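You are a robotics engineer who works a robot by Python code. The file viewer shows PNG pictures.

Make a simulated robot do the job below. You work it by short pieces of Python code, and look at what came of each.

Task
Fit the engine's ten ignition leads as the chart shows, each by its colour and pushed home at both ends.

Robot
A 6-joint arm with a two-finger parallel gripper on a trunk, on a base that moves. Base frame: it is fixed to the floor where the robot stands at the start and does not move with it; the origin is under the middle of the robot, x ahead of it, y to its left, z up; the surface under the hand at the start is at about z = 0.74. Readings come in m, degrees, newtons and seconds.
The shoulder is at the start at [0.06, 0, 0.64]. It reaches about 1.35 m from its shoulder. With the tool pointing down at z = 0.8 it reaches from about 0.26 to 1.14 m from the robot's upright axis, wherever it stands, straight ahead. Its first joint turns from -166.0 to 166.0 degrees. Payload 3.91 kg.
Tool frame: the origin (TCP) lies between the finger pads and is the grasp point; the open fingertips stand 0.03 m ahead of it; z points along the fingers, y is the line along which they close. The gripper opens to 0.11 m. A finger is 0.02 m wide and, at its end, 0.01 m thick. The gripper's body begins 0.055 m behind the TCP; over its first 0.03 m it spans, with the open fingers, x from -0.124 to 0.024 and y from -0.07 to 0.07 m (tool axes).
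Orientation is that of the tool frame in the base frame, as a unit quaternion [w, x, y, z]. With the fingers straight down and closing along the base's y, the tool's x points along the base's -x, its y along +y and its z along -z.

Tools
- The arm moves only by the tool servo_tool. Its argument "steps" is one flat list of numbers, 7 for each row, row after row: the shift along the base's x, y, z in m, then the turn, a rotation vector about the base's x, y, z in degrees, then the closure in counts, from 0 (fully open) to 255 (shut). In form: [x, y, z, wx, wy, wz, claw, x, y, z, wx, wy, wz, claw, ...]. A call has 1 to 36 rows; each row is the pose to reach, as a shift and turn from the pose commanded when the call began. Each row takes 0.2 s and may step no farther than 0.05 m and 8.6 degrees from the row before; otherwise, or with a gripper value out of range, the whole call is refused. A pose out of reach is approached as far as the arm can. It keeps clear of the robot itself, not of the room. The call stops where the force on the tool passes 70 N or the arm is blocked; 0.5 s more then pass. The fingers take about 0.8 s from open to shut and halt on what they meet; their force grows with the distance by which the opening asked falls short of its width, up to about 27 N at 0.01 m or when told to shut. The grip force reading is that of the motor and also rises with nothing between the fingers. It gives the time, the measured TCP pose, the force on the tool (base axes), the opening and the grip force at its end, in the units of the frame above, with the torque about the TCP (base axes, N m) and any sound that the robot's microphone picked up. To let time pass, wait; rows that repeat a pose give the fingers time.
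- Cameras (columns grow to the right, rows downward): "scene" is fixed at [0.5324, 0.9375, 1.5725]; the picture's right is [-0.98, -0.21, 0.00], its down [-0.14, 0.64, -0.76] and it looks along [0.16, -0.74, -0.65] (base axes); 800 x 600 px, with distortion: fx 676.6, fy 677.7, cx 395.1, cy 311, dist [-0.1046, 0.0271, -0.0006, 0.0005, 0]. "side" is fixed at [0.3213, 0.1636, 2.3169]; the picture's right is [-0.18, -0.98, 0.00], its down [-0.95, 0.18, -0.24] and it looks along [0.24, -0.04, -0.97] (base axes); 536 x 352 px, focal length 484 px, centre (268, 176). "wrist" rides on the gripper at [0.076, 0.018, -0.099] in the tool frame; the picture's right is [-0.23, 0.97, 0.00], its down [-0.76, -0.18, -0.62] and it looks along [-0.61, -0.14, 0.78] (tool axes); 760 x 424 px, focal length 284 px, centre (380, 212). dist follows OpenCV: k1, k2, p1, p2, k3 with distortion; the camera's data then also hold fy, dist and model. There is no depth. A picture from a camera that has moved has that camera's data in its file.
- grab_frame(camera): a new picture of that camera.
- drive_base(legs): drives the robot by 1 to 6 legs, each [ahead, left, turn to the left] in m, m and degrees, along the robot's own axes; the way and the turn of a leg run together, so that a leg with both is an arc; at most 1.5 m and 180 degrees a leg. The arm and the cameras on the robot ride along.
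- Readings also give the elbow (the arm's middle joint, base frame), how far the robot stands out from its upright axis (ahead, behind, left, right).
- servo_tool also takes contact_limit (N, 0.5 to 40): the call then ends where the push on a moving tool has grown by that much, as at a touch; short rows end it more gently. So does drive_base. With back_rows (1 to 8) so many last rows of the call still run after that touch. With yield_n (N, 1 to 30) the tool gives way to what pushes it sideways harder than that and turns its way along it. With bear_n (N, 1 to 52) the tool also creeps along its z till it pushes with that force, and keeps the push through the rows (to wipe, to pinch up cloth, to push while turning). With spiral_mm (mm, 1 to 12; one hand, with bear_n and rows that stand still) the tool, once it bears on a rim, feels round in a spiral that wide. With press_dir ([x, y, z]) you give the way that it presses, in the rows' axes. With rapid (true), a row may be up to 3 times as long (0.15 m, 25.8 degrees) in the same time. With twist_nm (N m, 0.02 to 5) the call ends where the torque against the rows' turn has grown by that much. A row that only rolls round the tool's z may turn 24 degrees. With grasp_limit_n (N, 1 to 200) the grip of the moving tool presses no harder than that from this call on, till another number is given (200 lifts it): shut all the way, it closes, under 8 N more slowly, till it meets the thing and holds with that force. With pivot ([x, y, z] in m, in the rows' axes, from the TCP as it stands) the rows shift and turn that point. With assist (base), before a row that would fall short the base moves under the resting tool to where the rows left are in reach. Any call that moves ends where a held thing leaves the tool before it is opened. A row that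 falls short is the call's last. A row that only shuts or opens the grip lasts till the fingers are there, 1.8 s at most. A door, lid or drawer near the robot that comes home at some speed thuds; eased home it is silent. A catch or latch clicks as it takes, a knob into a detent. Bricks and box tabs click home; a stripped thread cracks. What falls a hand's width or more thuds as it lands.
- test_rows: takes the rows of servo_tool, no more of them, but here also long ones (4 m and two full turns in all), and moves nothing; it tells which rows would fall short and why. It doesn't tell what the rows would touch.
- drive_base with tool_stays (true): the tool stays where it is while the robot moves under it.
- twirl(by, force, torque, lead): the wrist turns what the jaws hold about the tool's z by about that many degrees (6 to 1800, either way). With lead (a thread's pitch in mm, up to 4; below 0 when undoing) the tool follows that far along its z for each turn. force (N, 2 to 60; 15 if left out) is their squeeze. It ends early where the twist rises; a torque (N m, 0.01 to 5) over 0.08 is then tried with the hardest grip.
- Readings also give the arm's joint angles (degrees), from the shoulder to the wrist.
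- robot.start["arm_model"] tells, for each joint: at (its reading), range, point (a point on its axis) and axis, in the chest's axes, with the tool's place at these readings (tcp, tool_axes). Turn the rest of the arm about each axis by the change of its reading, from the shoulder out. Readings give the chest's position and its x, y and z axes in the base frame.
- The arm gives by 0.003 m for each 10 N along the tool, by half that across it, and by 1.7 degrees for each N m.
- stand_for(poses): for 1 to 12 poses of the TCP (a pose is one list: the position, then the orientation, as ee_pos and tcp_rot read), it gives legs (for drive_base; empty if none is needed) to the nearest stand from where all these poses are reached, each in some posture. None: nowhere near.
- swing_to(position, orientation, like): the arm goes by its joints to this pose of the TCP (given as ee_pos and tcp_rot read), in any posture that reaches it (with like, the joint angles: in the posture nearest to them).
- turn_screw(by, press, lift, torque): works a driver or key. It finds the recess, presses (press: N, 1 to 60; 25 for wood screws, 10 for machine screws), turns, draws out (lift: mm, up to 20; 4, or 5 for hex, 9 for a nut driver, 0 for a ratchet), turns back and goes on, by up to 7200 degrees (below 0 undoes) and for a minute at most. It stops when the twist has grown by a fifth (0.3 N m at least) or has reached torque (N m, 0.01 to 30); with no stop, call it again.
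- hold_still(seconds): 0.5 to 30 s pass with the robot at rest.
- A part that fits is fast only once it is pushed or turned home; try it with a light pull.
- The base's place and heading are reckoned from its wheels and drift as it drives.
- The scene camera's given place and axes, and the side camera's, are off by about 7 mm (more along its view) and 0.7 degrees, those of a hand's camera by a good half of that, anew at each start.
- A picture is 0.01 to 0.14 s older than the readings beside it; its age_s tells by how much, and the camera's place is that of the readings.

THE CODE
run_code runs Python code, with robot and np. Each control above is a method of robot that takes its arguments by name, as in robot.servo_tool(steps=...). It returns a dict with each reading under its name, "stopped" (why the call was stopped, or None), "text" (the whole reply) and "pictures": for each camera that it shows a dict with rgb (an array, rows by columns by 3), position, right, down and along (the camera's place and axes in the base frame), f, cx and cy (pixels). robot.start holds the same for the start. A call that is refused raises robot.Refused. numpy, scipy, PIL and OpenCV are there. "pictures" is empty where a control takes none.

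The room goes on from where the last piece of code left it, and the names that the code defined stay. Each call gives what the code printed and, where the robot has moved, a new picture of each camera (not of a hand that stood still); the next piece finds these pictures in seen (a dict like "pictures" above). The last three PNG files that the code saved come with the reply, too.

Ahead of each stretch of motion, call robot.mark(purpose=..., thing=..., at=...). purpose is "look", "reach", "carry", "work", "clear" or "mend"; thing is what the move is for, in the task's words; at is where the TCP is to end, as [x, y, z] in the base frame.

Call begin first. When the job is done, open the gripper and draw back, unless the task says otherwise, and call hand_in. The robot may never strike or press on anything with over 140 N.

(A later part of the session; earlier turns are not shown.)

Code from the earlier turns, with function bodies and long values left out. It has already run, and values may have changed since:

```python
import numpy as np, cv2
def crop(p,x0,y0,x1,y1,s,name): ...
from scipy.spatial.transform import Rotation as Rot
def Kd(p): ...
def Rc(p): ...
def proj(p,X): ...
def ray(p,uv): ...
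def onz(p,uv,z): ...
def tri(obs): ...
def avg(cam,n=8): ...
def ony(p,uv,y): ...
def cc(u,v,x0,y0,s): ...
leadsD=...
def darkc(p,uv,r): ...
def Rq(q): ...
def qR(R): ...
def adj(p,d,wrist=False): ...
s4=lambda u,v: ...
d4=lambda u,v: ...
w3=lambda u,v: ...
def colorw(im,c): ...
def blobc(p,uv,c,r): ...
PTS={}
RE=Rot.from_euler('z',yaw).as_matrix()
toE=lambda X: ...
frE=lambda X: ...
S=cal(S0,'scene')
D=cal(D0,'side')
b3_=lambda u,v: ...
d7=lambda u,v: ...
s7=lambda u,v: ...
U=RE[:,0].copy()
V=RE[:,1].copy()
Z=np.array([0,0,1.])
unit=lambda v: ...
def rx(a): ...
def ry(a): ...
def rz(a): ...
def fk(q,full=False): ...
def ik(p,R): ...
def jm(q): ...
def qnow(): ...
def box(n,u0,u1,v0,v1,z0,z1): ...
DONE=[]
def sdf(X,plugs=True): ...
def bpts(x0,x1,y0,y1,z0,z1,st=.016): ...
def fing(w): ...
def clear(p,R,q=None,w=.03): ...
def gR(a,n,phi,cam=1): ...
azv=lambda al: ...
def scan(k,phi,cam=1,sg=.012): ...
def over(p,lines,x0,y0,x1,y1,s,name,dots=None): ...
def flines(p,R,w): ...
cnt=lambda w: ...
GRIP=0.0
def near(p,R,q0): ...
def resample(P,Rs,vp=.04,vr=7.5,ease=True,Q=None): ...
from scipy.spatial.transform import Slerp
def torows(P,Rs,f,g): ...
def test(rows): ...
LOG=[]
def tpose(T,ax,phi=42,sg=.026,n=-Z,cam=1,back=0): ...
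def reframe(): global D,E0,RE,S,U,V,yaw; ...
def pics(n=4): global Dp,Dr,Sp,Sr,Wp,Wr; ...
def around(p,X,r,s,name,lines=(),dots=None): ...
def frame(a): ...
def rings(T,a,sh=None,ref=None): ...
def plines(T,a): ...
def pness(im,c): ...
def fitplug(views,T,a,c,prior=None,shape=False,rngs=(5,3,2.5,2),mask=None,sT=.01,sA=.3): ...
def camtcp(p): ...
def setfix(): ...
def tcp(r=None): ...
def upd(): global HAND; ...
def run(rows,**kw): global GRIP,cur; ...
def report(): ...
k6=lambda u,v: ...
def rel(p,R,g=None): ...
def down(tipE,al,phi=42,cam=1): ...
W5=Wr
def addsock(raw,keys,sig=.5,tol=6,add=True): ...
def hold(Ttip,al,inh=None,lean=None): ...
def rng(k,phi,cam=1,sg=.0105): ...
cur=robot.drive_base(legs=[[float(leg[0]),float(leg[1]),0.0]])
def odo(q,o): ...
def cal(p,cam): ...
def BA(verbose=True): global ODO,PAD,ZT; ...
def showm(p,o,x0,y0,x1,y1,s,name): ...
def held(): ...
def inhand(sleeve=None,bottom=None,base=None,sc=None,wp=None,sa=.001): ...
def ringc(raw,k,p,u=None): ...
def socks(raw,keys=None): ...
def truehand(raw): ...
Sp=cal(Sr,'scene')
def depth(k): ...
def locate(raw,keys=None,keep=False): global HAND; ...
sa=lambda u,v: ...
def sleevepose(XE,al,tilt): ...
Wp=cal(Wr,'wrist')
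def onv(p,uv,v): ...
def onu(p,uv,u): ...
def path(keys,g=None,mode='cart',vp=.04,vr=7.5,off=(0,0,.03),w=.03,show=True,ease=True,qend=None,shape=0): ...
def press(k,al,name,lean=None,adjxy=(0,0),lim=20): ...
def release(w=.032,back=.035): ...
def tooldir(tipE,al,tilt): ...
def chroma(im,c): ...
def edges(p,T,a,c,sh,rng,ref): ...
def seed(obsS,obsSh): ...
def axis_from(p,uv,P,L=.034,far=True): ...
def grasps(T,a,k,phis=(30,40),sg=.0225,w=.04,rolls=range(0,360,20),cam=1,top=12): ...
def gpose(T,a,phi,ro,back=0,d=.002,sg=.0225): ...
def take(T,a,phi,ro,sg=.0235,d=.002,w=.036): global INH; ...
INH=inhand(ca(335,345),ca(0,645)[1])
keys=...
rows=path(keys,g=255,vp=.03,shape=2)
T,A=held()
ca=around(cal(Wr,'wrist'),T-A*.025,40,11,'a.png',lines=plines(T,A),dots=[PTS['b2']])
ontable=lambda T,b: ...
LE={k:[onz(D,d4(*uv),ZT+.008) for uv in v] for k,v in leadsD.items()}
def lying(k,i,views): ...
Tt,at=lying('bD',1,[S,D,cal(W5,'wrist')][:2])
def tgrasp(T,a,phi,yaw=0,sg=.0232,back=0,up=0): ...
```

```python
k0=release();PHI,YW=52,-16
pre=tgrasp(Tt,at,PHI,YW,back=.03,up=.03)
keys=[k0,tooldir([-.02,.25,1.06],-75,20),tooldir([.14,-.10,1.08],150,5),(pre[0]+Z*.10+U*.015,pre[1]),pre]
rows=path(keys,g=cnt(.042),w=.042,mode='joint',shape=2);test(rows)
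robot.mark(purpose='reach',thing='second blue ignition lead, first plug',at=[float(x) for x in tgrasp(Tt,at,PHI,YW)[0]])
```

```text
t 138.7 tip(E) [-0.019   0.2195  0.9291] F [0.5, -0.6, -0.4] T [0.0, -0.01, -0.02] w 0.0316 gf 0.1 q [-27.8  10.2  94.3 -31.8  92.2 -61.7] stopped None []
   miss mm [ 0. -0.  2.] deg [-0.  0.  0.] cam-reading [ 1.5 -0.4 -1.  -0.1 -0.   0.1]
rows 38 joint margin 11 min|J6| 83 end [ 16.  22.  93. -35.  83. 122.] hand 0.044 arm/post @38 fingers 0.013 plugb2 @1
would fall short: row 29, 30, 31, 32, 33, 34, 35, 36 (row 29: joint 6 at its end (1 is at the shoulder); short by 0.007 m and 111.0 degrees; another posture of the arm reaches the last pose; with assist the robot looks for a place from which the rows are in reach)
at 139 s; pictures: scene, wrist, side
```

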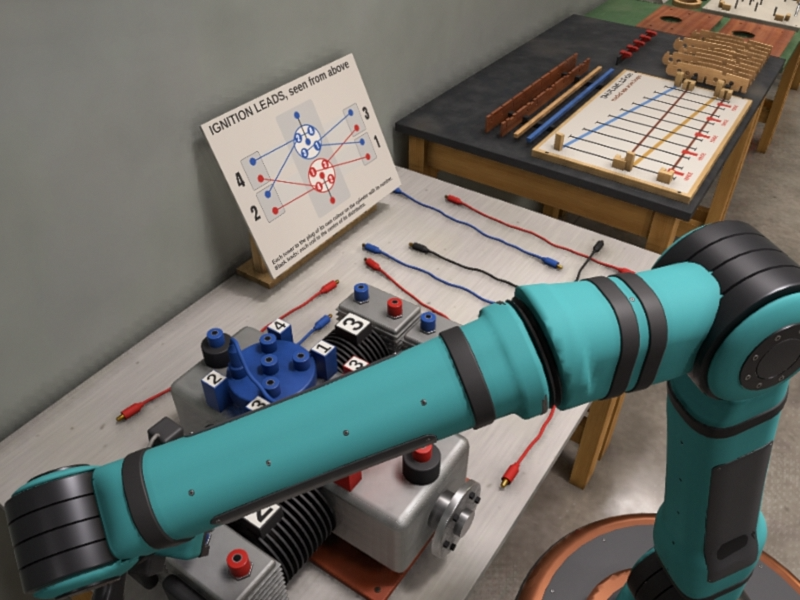

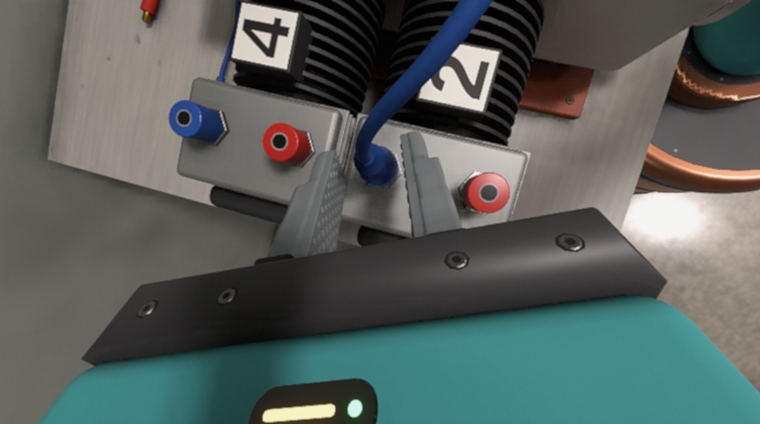

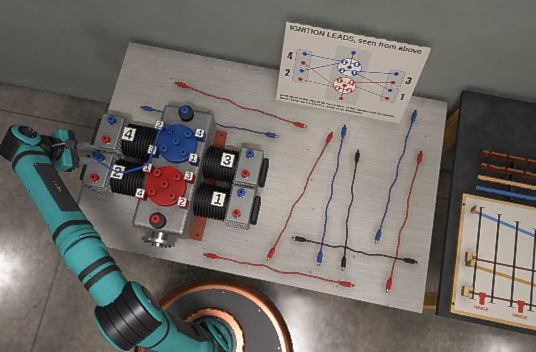

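```python
def unwrap(rows):
    rows=np.array(rows,float);prev=np.zeros(3)
    for r in rows:
        v=r[3:6];n=np.linalg.norm(v)
        if n>1e-6:
            w=v*(1-360/n)
            if np.linalg.norm(w-prev)<np.linalg.norm(v-prev): r[3:6]=w
        prev=r[3:6].copy()
    return rows
def test(rows):
    r=robot.test_rows(steps=[float(x) for x in unwrap(rows[:36]).ravel()]);print(r['text']);return 'every row is in reach' in r['text']
_run=run
def run(rows,**kw):
    global cur,GRIP
    rows=np.array(rows,float);pa,Ra=tcp();goal=rows[-1].copy()
    while len(rows):
        n=len(rows) if len(rows)<=36 else (len(rows)+1)//2
        part,rows=unwrap(rows[:n]),rows[n:].copy()
        cur=robot.servo_tool(steps=[float(x) for x in part.ravel()],**kw);GRIP=part[-1,6];LOG.append(cur)
        if cur['stopped']: break
        if len(rows):
            rows[:,:3]-=part[-1,:3];rows[:,3:6]=np.degrees((Rot.from_rotvec(np.radians(rows[:,3:6]))*Rot.from_rotvec(np.radians(part[-1,3:6])).inv()).as_rotvec())
    upd();report();p,R=tcp();print('   miss mm',np.round((p-pa-goal[:3])*1000,1),'deg',np.round(np.degrees((Rot.from_matrix(R@Ra.T)*Rot.from_rotvec(np.radians(goal[3:6])).inv()).as_rotvec()),1))
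    return cur
def go(rows,**kw):
    assert test(rows);return run(rows,**kw)
rows=path(keys,g=cnt(.042),w=.042,mode='joint',shape=2,vp=.045,vr=8.2)
go(rows);pics(3);Wb=Wr;locate(Wb);Wbc=cal(Wb,'wrist')
Tt,at=fitplug([Wbc,S],Tt,at,'b',prior=ontable)
cb=around(Wbc,Tt-at*.025,50,9,'a.png',lines=plines(Tt,at));crop(Sr,130,300,400,600,3,'b.png')
```

```text
rows 35 joint margin 11 min|J6| 83 end [ 16.  22.  93. -35.  83. 122.] hand 0.044 arm/post @35 fingers 0.013 plugb2 @1
every row is in reach
t 146.9 tip(E) [ 0.2127 -0.2492  0.801 ] F [-0.5, -0.3, -0.3] T [0.02, 0.01, -0.03] w 0.0418 gf 0.0 q [ 16.5  21.5  93.  -34.9  83.4 122.3] stopped None []
   miss mm [-2.4 -0.7  0.6] deg [ 0.1 -0.1 -0.4]
{}
fit n [53, 24] rms px 0.25 tip [ 0.2101 -0.2897  0.7485] axis [-0.0129 -0.9999  0.0075] 
a.png crop 319 40 9
at 147 s; pictures: scene, wrist, side, a.png, b.png
```

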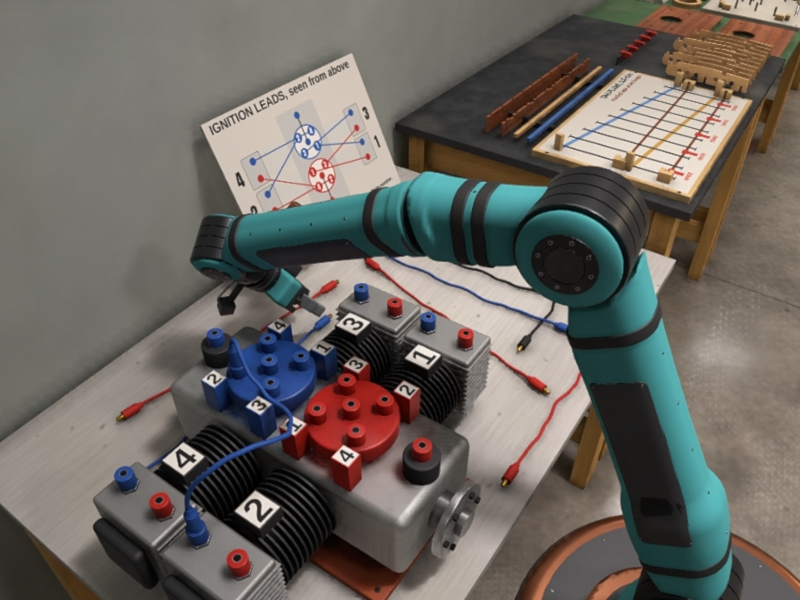

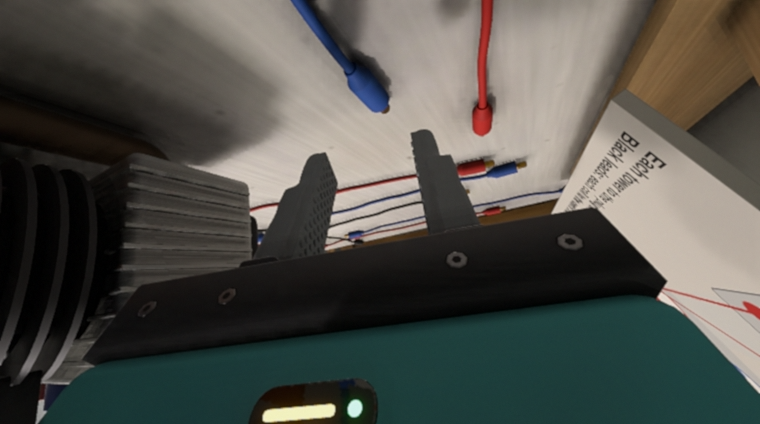

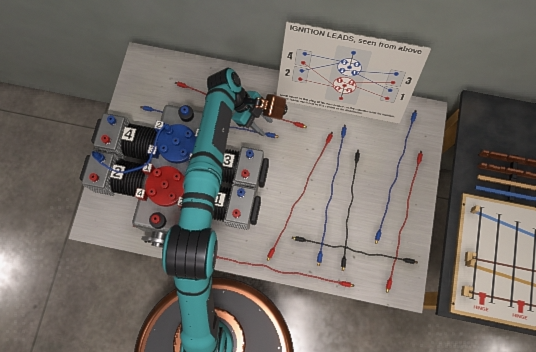

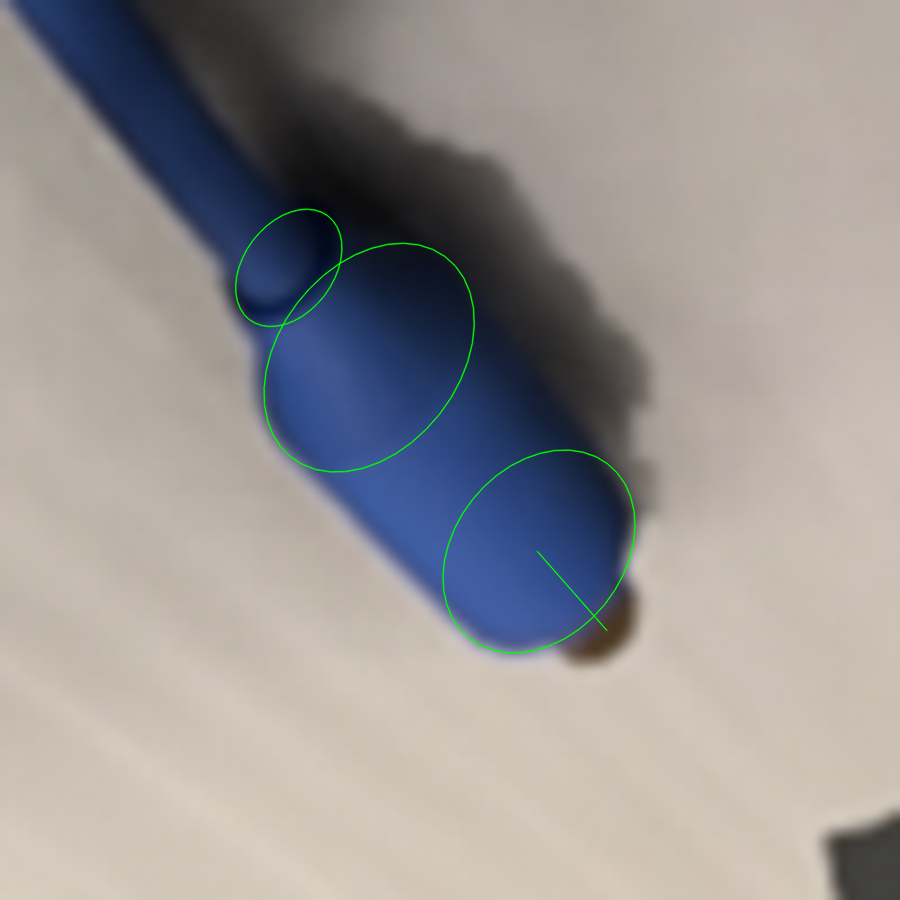

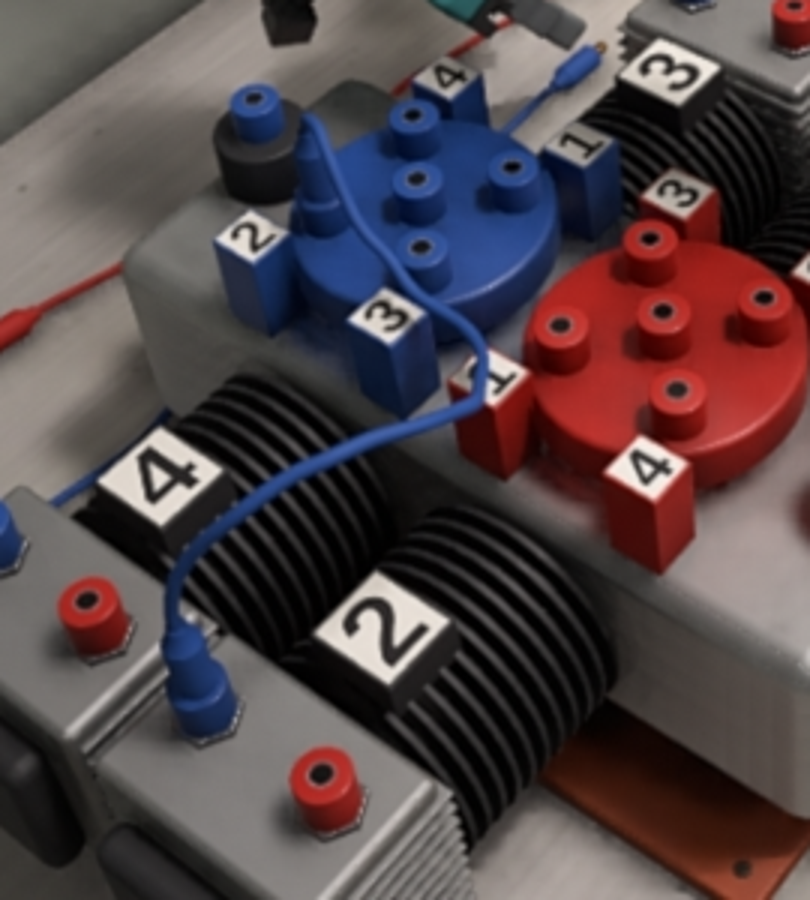

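```python
def pick(T,a,phi,yaw=0,sg=.0232,w=.036):
    global INH
    pg,Rg=tgrasp(T,a,phi,yaw,sg);rows=path([(pg+Z*.012-Rg[:,2]*.003,Rg),(pg,Rg)],g=cnt(w),vp=.022,w=w)
    run(np.vstack([rows,np.r_[rows[-1,:6],255]]))
    b=rz(np.radians(yaw))@unit([a[0],a[1],0]);C=T-unit([a[0],a[1],0])*.027;C[2]=ZT+.0077
    t=Rg.T@(C+b*.027-pg);t[1]=0;INH=(t,Rg.T@b);pics(3)
    T,A=held();return around(Wp,T-A*.025,30,14,'a.png',lines=plines(T,A))
ca=pick(Tt,at,PHI,YW)
```

```text
rows 5 joint margin 32 min|J6| 79 end [ 18.  23.  97. -36.  79. 125.] hand 0.017 wrist/case @5 fingers 0.001 table @5
t 148.7 tip(E) [ 0.2108 -0.2658  0.7466] F [-2.6, -0.4, 3.1] T [-0.03, 0.04, 0.02] w 0.0143 gf 27.3 q [ 17.6  23.1  96.7 -36.2  78.6 124.9] stopped None []
   miss mm [ 1.6  0.1 -0.4] deg [-0.4  0.   0.1]
a.png crop 341 130 14
at 149 s; pictures: scene, wrist, side, a.png
```

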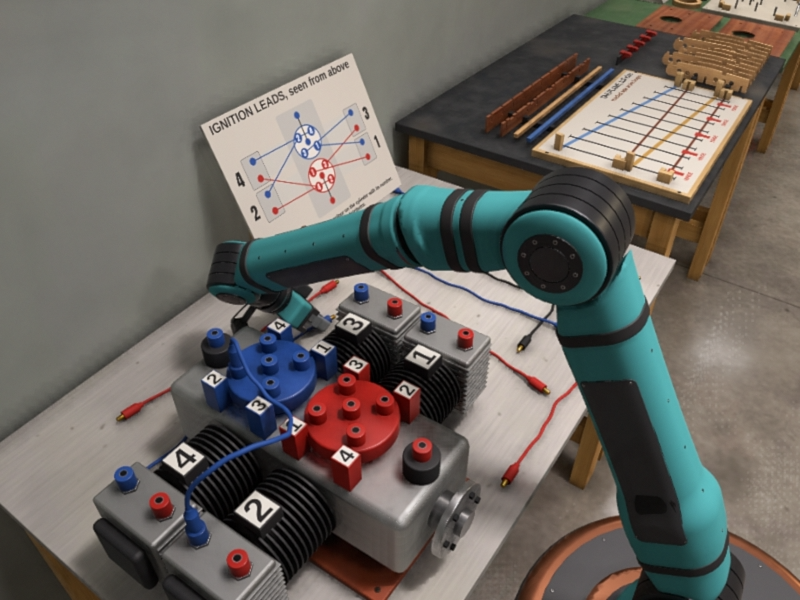

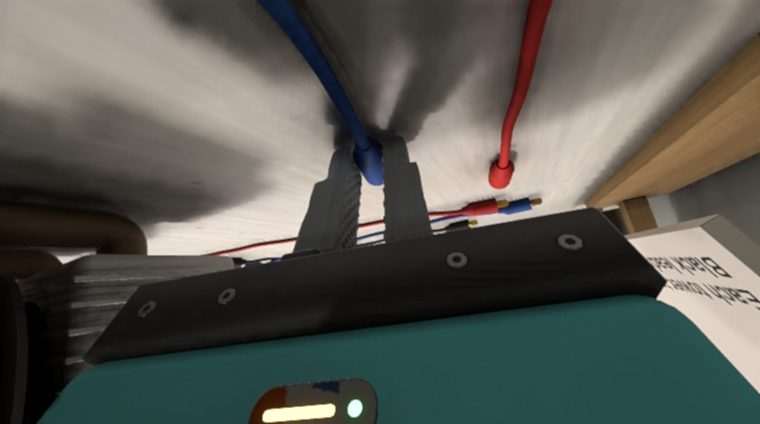

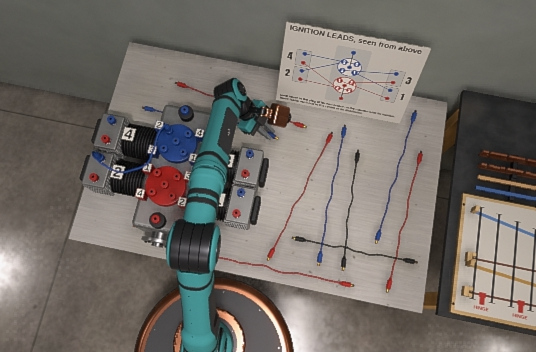

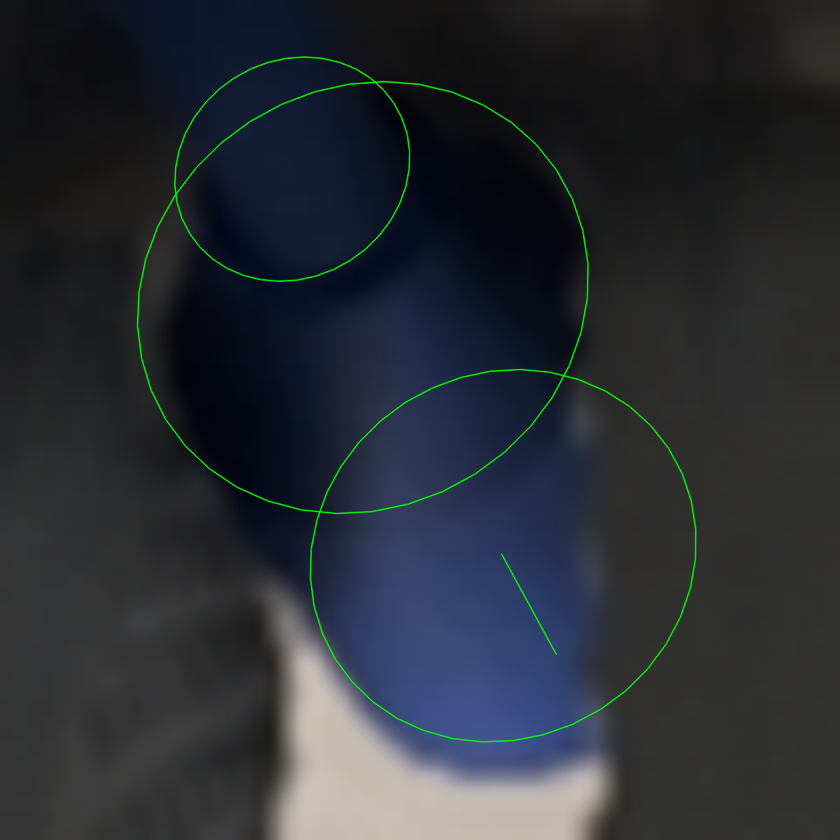

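```python
def midpitch(tipE,R0,R1,f=.5):
    R=Slerp([0,1],Rot.from_matrix([R0,R1]))(f).as_matrix();return frE(tipE)-R[:,2]*.03,R
p,R=tcp();k3=hold(frE([.25,.03,1.10]),88)
keys=[(p+Z*.08+U*.02,R),midpitch([.245,-.17,.98],R,k3[1],.45),k3,hold(frE([.22,.26,1.16]),90),hold(frE([.10,.27,1.15]),92),hold(frE([.09,.22,1.11]),92)]
rows=path(keys,g=255,vp=.035,shape=6)
robot.mark(purpose='carry',thing='second blue ignition lead to blue tower 4',at=[float(x) for x in hold(PTS['B4']-Z*.012,110)[0]])
go(rows);pics(2);locate(Wr);Wp=cal(Wr,'wrist')
def showheld():
    global ca,cb
    T,A=held();ca=around(Wp,T-A*.025,30,12,'a.png',lines=plines(T,A));cb=around(Sp,T-A*.022,32,12,'b.png',lines=plines(T,A))
showheld()
```

```text
rows 32 joint margin 23 min|J6| 76 end [  2.   6.  83.  50.  76. 102.] hand 0.020 wrist/case @1 fingers 0.006 table @1
every row is in reach
t 155.6 tip(E) [0.0906 0.2235 1.1313] F [0.6, -0.1, 0.2] T [-0.02, 0.0, -0.04] w 0.0143 gf 26.2 q [  2.3   6.   83.   50.7  76.2 101.8] stopped None []
   miss mm [ 1.4  2.  -2. ] deg [ 0.3 -0.2 -0.1]
{'r4': [0.2, -1.7]}
pose fix mm [-0.7 -1.  -0.2] res px 0.09
a.png crop 341 130 12
b.png crop 40 311 12
at 157 s; pictures: scene, wrist, side, a.png, b.png
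```

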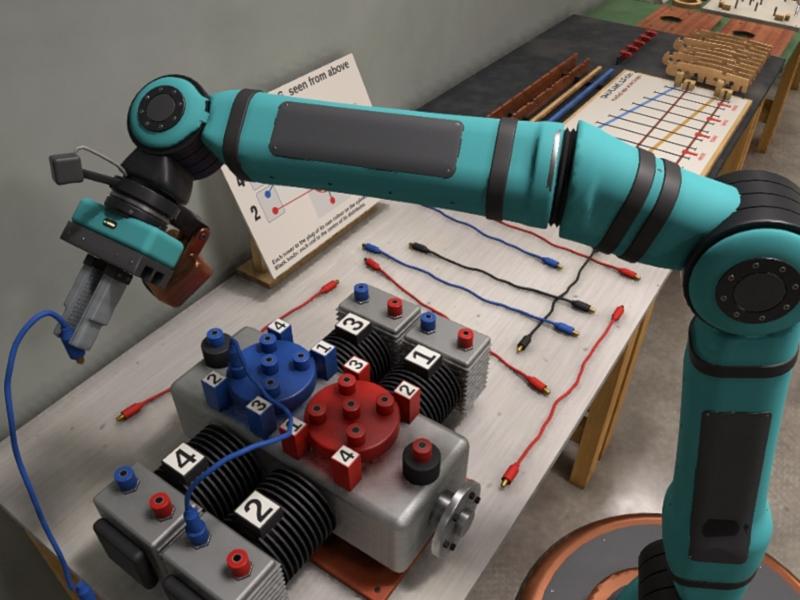

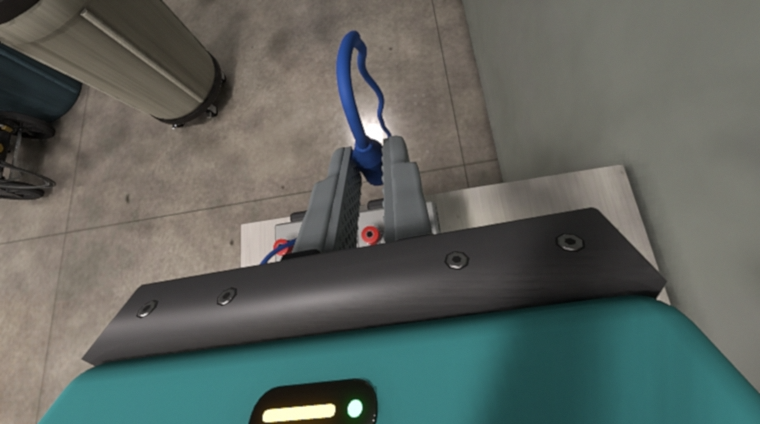

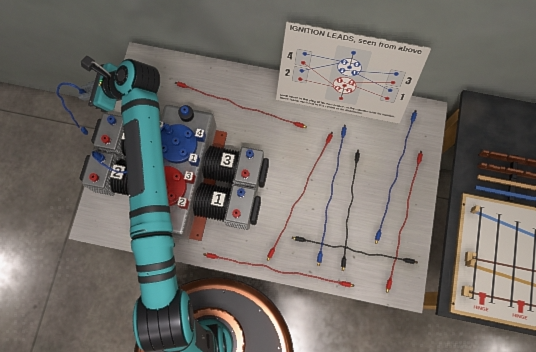

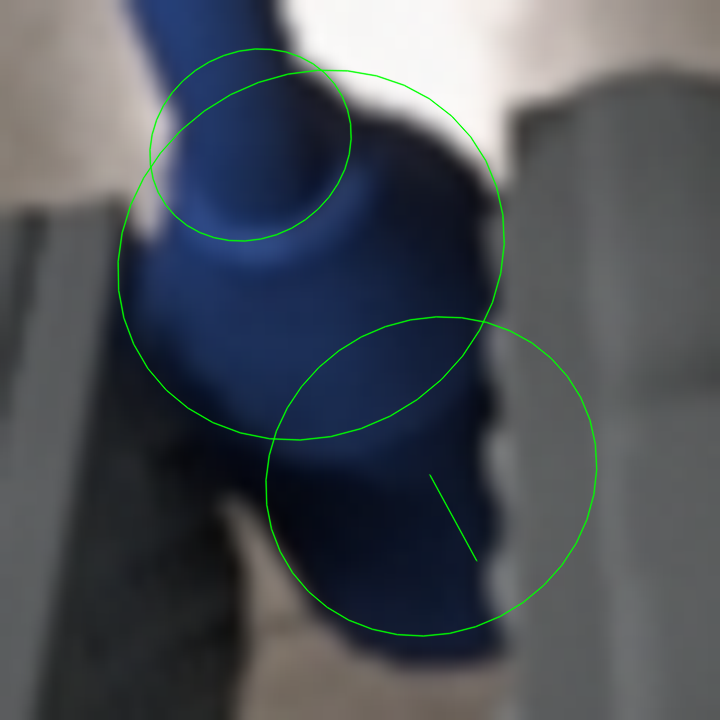

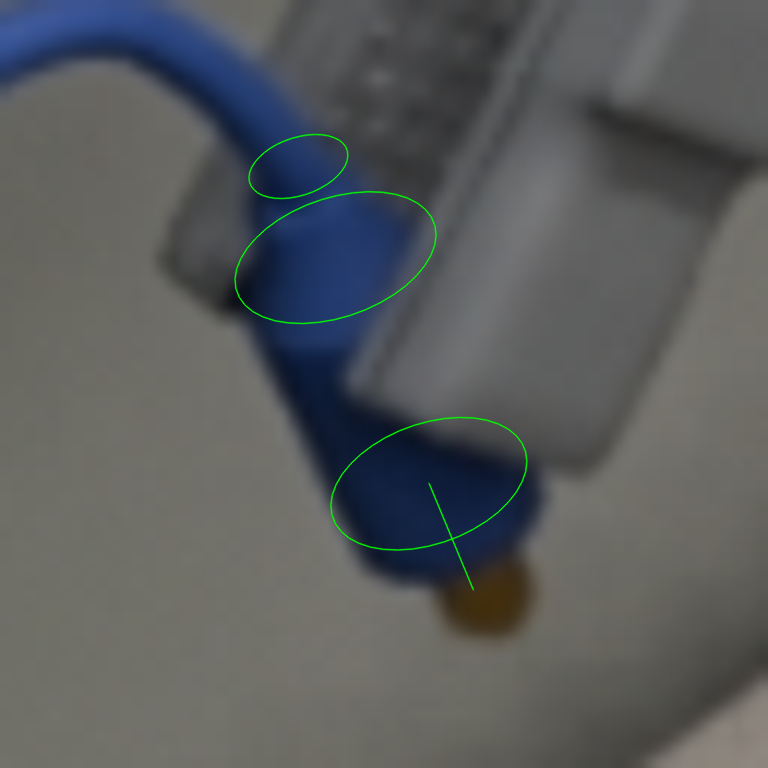

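```python
INH=inhand(ca(272,170),ca(0,668)[1],sc=[(Sp,.046,cb(308,196)),(Sp,.012,cb(447,516)),(Sp,0,cb(492,618))],sa=.003)
X,e=tri([(Sp,(86,592)),(Dp,(84,131))]);print('tail',toE(X),e)
keys=[hold(frE([.085,.14,1.07]),96),hold(frE([.088,.04,1.02]),104),hold(PTS['B4']+Z*.018,108)]
rows=path(keys,g=255,vp=.022,shape=4);test(rows)
```

```text
inhand d [-0.5  2.4] tilt -1.3 scene off [-1.3 -0.1 -0.8] res [-0.4  0.5 -0.3  0.1  1.1 -0.4 -0.9 -0.1 -0.4] [-0.0214  0.      0.0441] [-0.8015  0.      0.598 ]
tail [0.0732 0.3299 0.8265] [array([1.4, 0.3]), array([-0.2, -0.5])]
rows 17 joint margin 19 min|J6| 76 end [24.  9. 96. 50. 96. 67.] hand 0.042 copper/b3 @17 fingers 0.035 plugB2 @13
every row is in reach
at 160 s; pictures: scene, wrist, side
```

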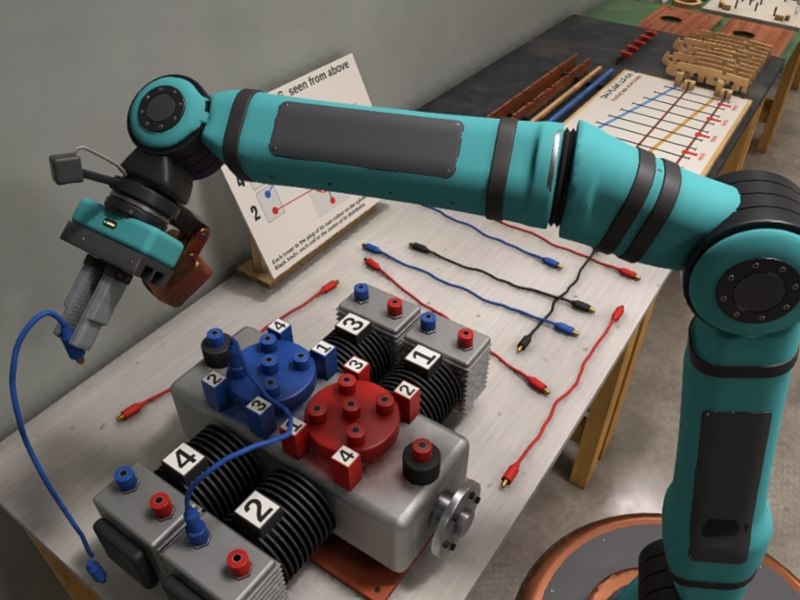

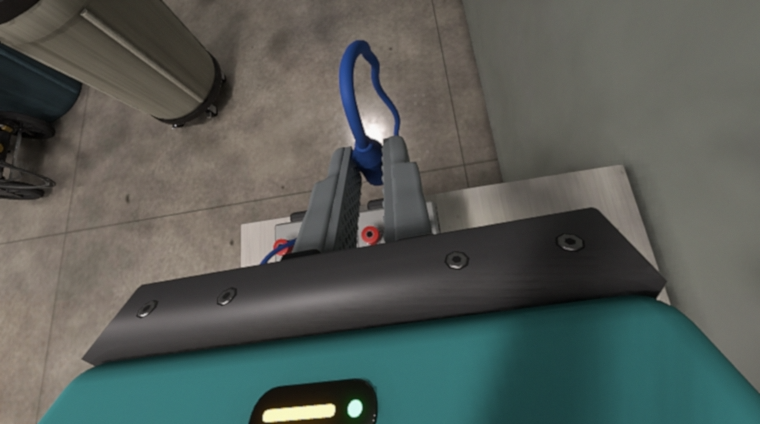

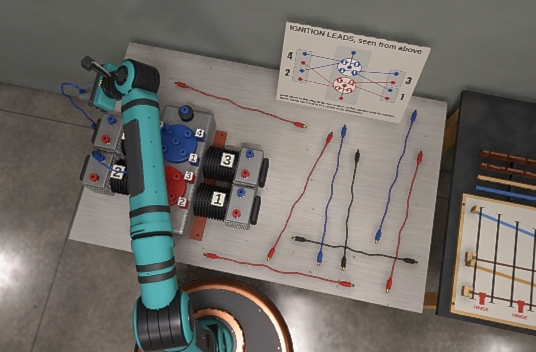

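```python
keys=[hold(frE([.085,.14,1.06]),96),hold(frE([.092,.035,1.022]),102),hold(frE([.097,-.015,.99]),106),hold(PTS['B4']+Z*.014,107)]
rows=path(keys,g=255,vp=.02,shape=3);go(rows);pics(3);locate(Wr);Wp=cal(Wr,'wrist');depth('B4');showheld()
crop(Sr,30,300,330,600,4,'c.png')
```

```text
rows 18 joint margin 19 min|J6| 76 end [24.  9. 96. 50. 95. 67.] hand 0.038 copper/b3 @18 fingers 0.032 B4 @18
every row is in reach
t 166.9 tip(E) [ 0.0968 -0.0294  0.9858] F [0.3, 0.0, -0.2] T [-0.02, 0.04, 0.01] w 0.0143 gf 27.0 q [24.1  8.2 96.2 49.8 95.8 67.1] stopped None []
   miss mm [-0.7 -1.2  1.9] deg [0.3 0.1 0.1]
{'B1': [-1.5, 0.7], 'B3': [-1.2, 0.3], 'Bcoil': [-0.2, 0.9], 'R3': [-1.7, 0.4], 'R1': [-1.5, 0.1], 'RC': [-1.5, 0.2], 'R2': [-1.7, 0.3], 'R4': [-1.4, -0.1], 'Rcoil': [-1.4, -0.1]}
pose fix mm [ 0.8  0.7 -1. ] res px 0.19
depth -15.0 mm, off [-0.  -0.2]
a.png crop 342 133 12
b.png crop 232 285 12
at 167 s; pictures: scene, wrist, side, a.png, b.png, c.png
```

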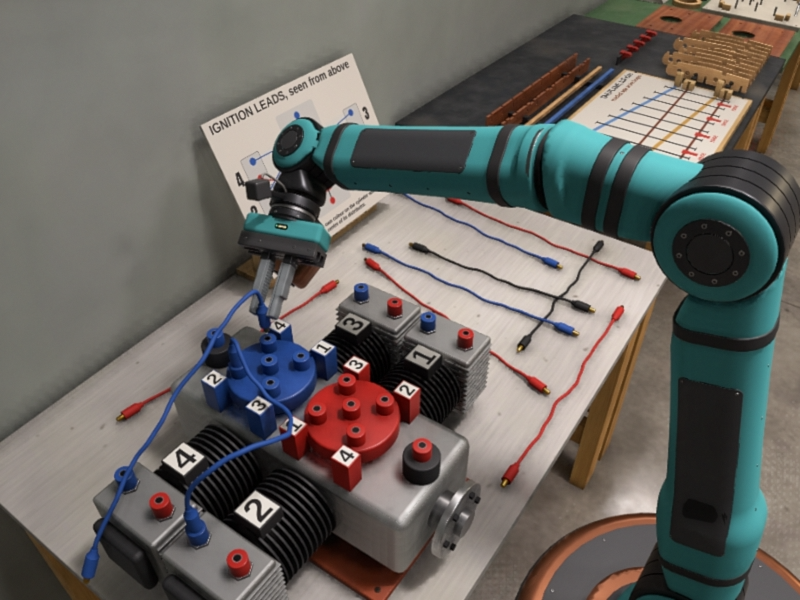

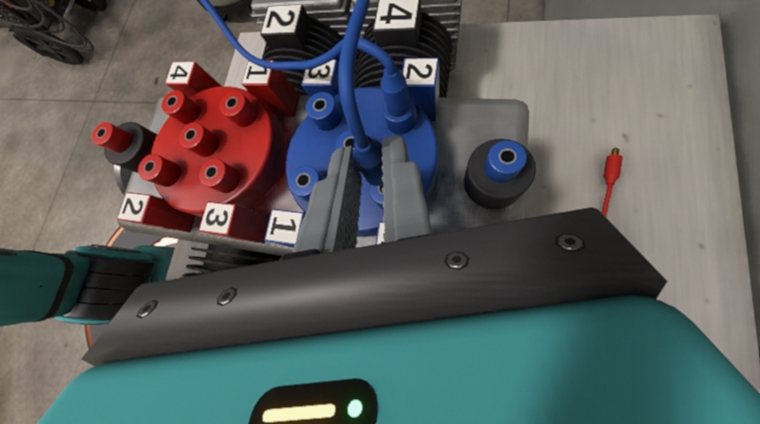

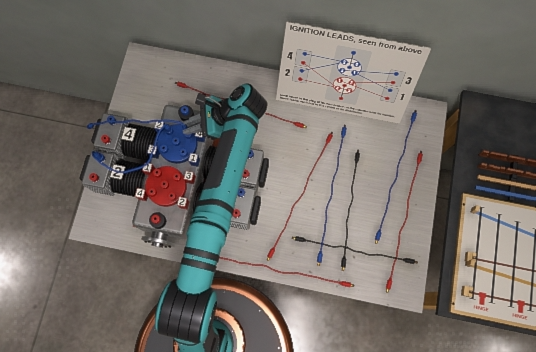

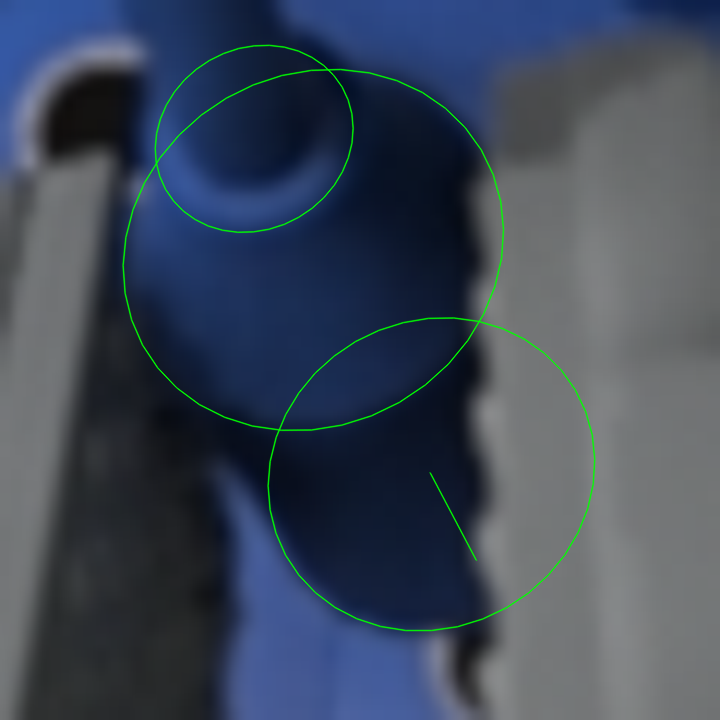

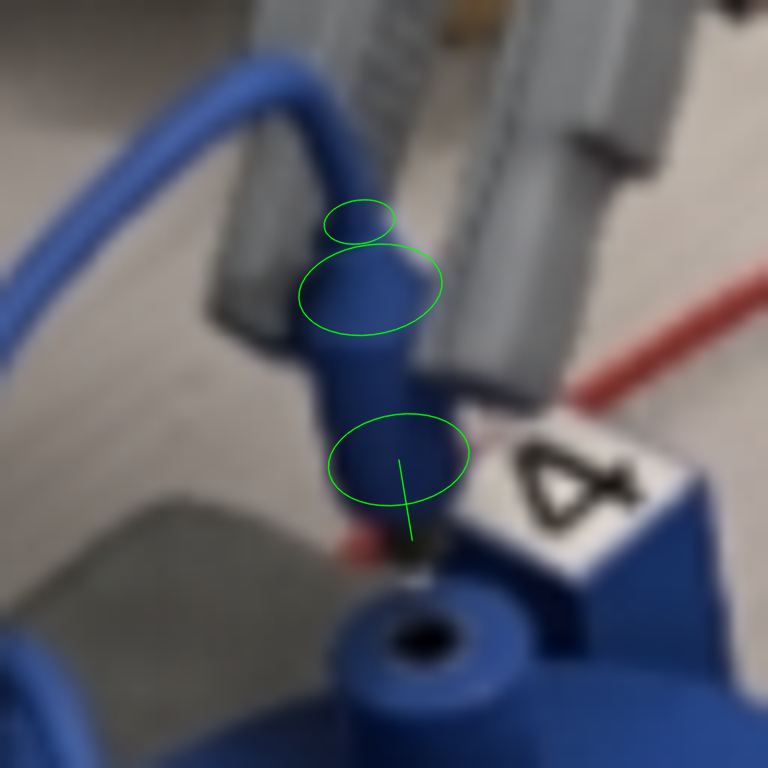

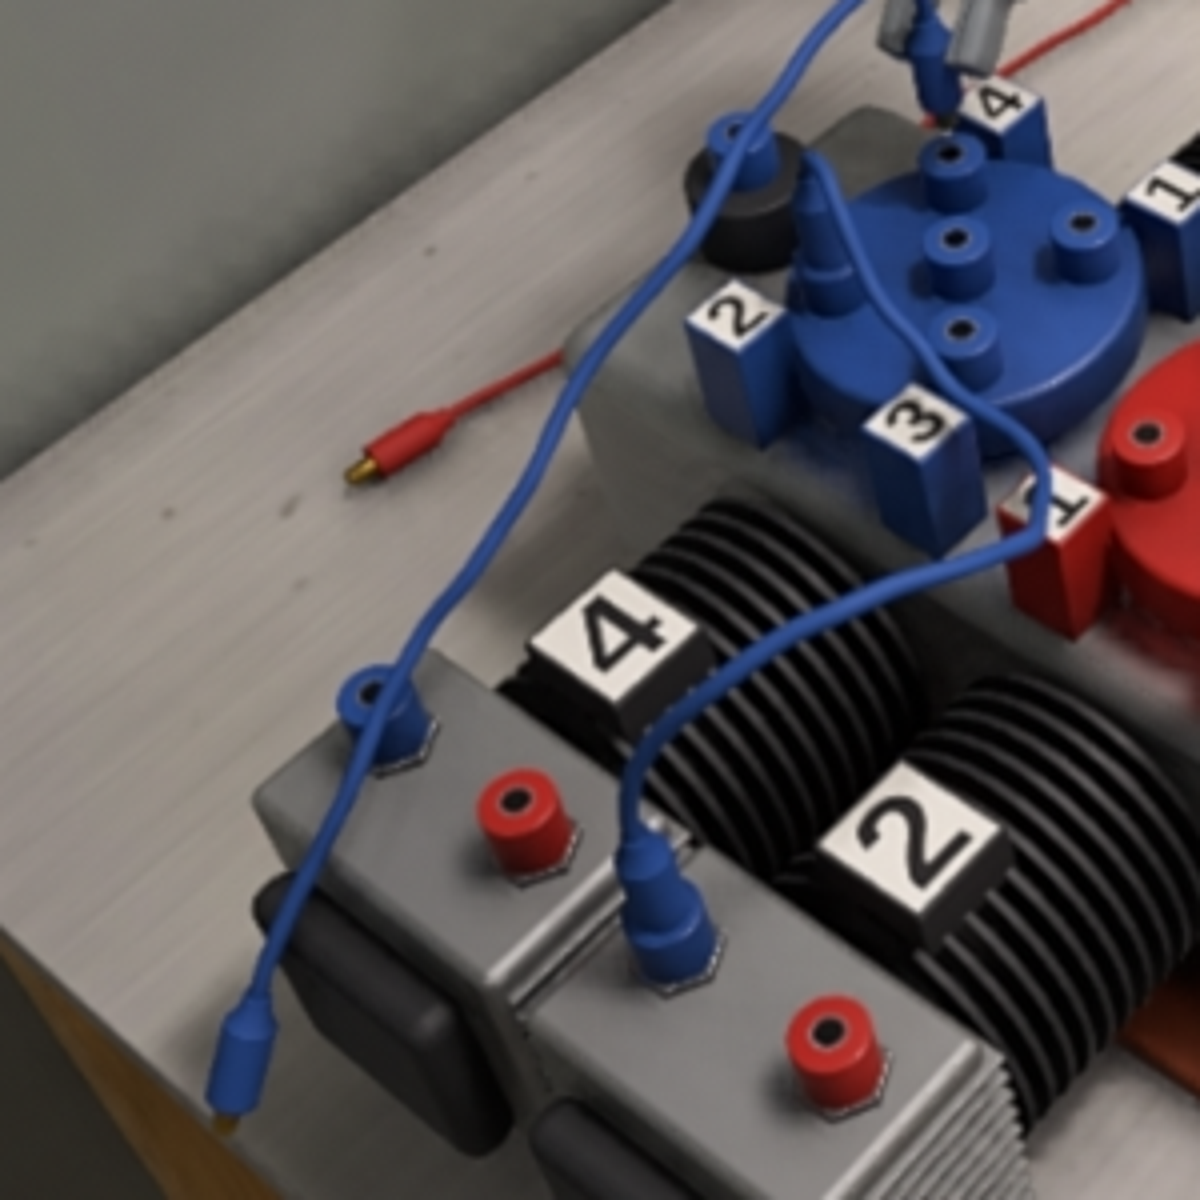

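```python
INH=inhand(ca(258,135),ca(0,630)[1],sc=[(Sp,.046,cb(355,238)),(Sp,.012,cb(400,482)),(Sp,0,cb(413,562))],sa=.003)
depth('B4')
ok=press('B4',107,'blue lead in blue tower 4');pics(3)
crop(Sr,30,300,330,600,4,'a.png');crop(Dr,70,100,140,170,12,'b.png')
```

```text
inhand d [1.1 2.4] tilt -0.5 scene off [ 0.5  0.9 -0.5] res [ 0.3  0.4 -0.4  0.6  1.1 -0.3 -0.8 -0.1 -0.7] [-0.0229  0.      0.0461] [-0.807   0.      0.5906]
depth -12.7 mm, off [0.  0.6]
t 169.2 tip(E) [ 0.0969 -0.0287  0.9591] F [3.5, 1.7, 13.7] T [0.35, -0.2, -0.08] w 0.0143 gf 27.0 q [24.3  8.7 98.5 50.2 94.2 64.8] stopped None ['heard: snap']
   miss mm [-0.3  0.5  4.8] deg [ 0.4 -0.1  0.1]
depth 13.0 mm, off [-0.2  0.8]
t 169.8 tip(E) [ 0.0974 -0.0288  0.9594] F [3.7, 0.9, -6.7] T [-0.06, -0.17, -0.1] w 0.0143 gf 27.8 q [24.2  8.5 98.5 49.7 94.  65.1] stopped None []
   miss mm [ 0.4 -0.1 -7.2] deg [-0.7  0.1 -0.2]
depth 12.7 mm, off [0.1 0.2]
HOME
at 170 s; pictures: scene, wrist, side, a.png, b.png
```

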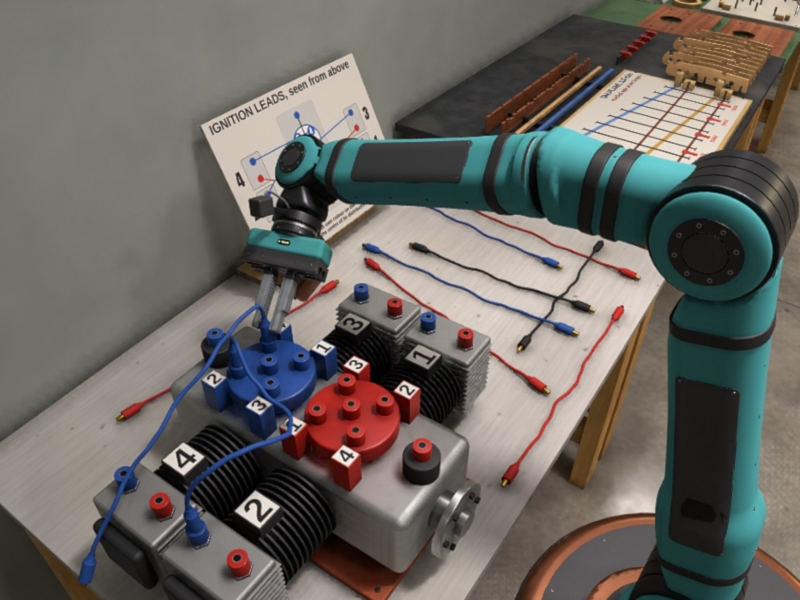

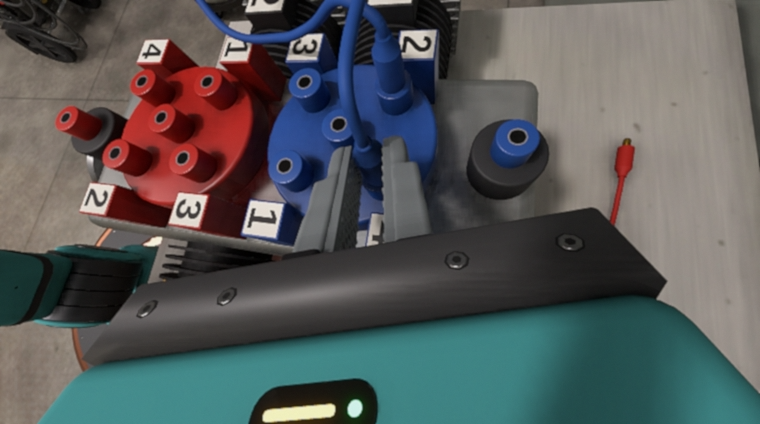

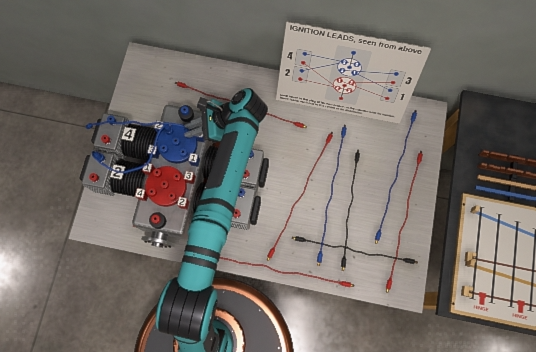

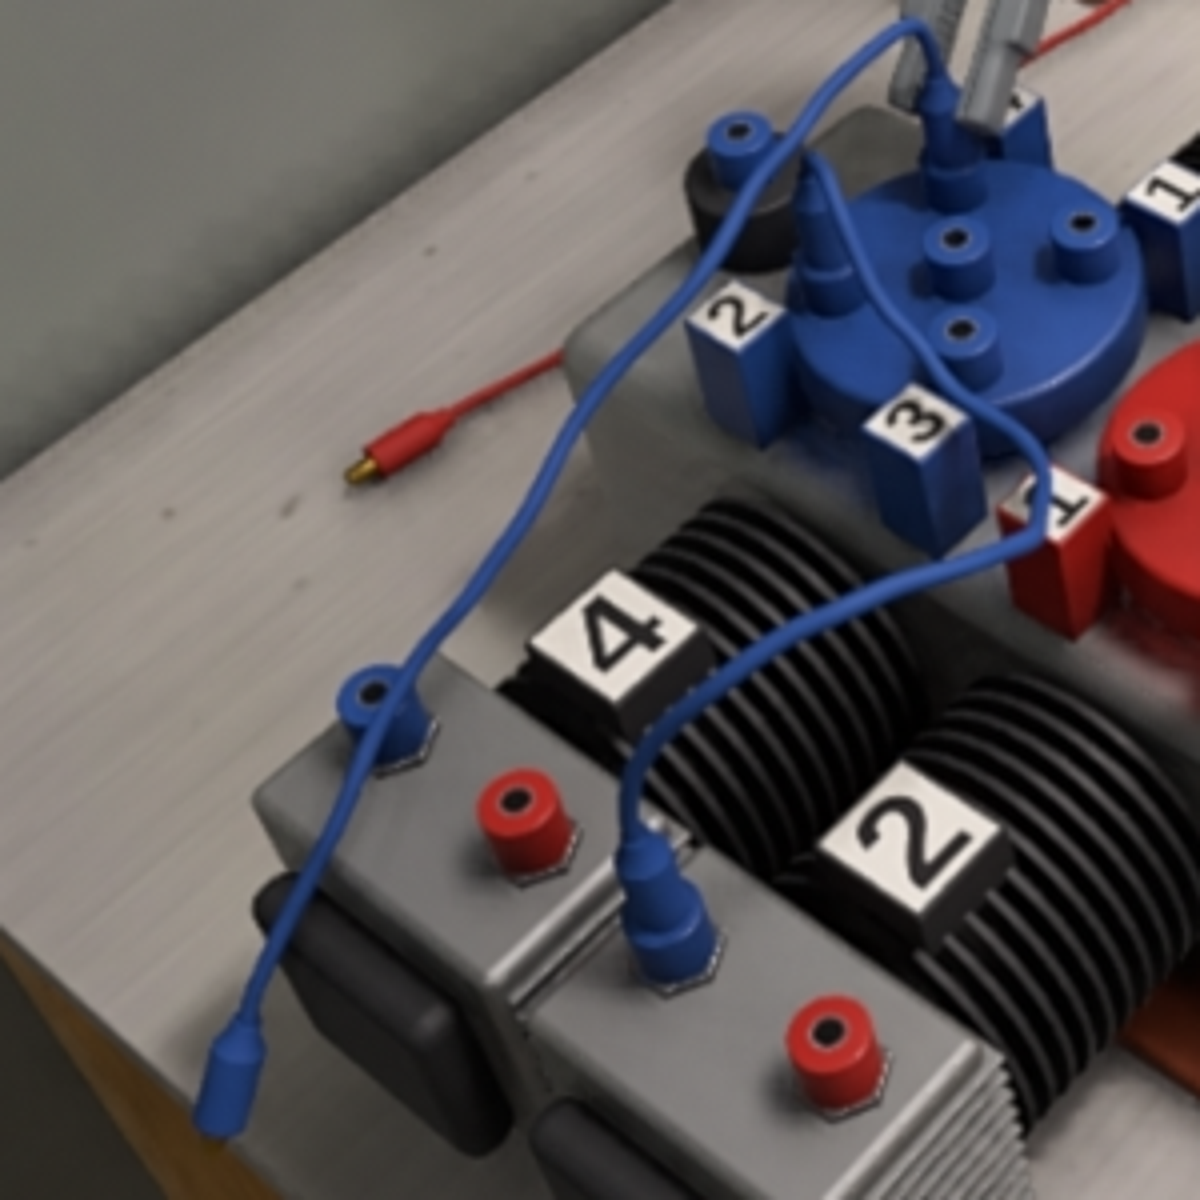

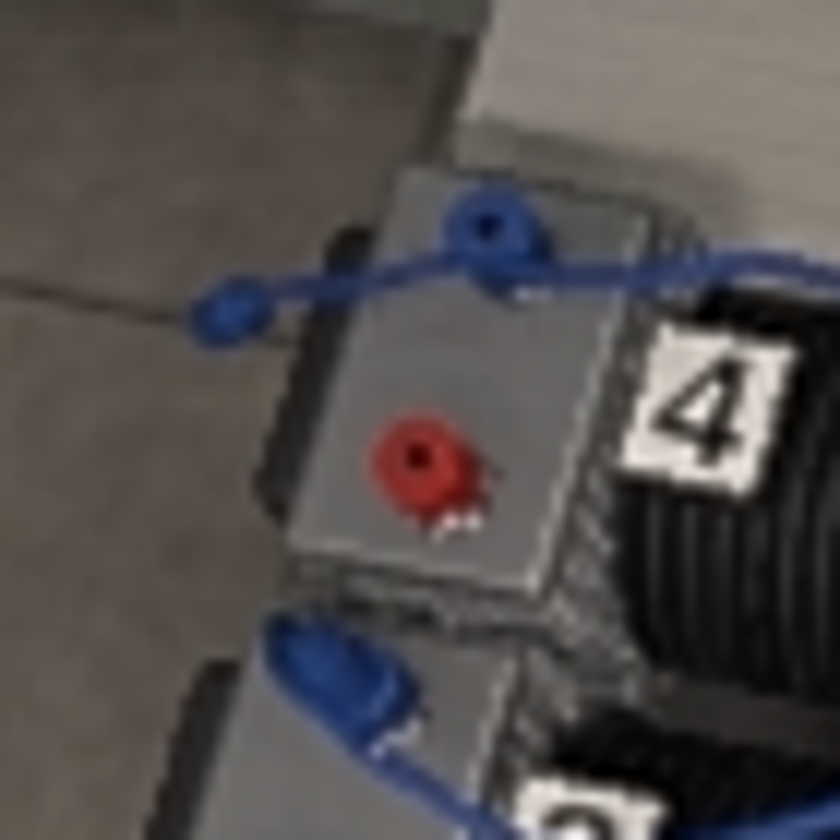

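```python
DONE.append('B4');s_=lambda u,v:cc(u,v,30,300,4);d_=lambda u,v:cc(u,v,70,100,12)
Tt,at=seed([(Sp,s_(246,1020)),(Dp,d_(258,302))],[(Sp,s_(218,1112)),(Dp,d_(215,320))]);print(toE(Tt),at@RE)
Tt,at=fitplug([Sp,Dp],Tt,at,'b');St,Dt=Sp,Dp
around(Sp,Tt-at*.02,30,12,'a.png',lines=plines(Tt,at))
grasps(Tt,at,'b4',phis=(38,46),rolls=range(220,340,20))
```

```text
[0.0887 0.3299 0.8199] [-0.0283  0.6563 -0.754 ]
fit n [41, 16] rms px 0.14 tip [0.0899 0.329  0.8161] axis [-0.0027  0.5952 -0.8036] 
a.png crop 56 540 12
38 240 [-13.  27.  78.  15.  91. -28.] 0.019 body/head4 0.011 cover4 [-0.36  0.07 -0.93]
38 260 [-16.  24.  81.   4.  82. -43.] 0.036 body/head4 0.022 cover4 [-0.14 -0.01 -0.99]
38 280 [-19.  19.  88.  -6.  68. -57.] 0.030 body/head4 0.021 cover4 [ 0.13 -0.01 -0.99]
46 220 [-10.  32.  73.  24. 104. -14.] 0.016 body/head4 0.005 cover4 [-0.6   0.09 -0.8 ]
46 240 [-14.  30.  73.  12.  99. -27.] 0.028 body/head4 0.014 cover4 [-0.42 -0.06 -0.9 ]
46 260 [-18.  26.  78.  -1.  89. -41.] 0.046 body/head4 0.022 cover4 [-0.16 -0.15 -0.98]
46 280 [-21.  21.  86. -13.  73. -52.] 0.040 body/head4 0.022 cover4 [ 0.15 -0.15 -0.98]
46 300 [-23.  16.  95. -24.  56. -61.] 0.008 body/head4 0.012 cover4 [ 0.42 -0.06 -0.91]
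at 170 s; pictures: a.png
```

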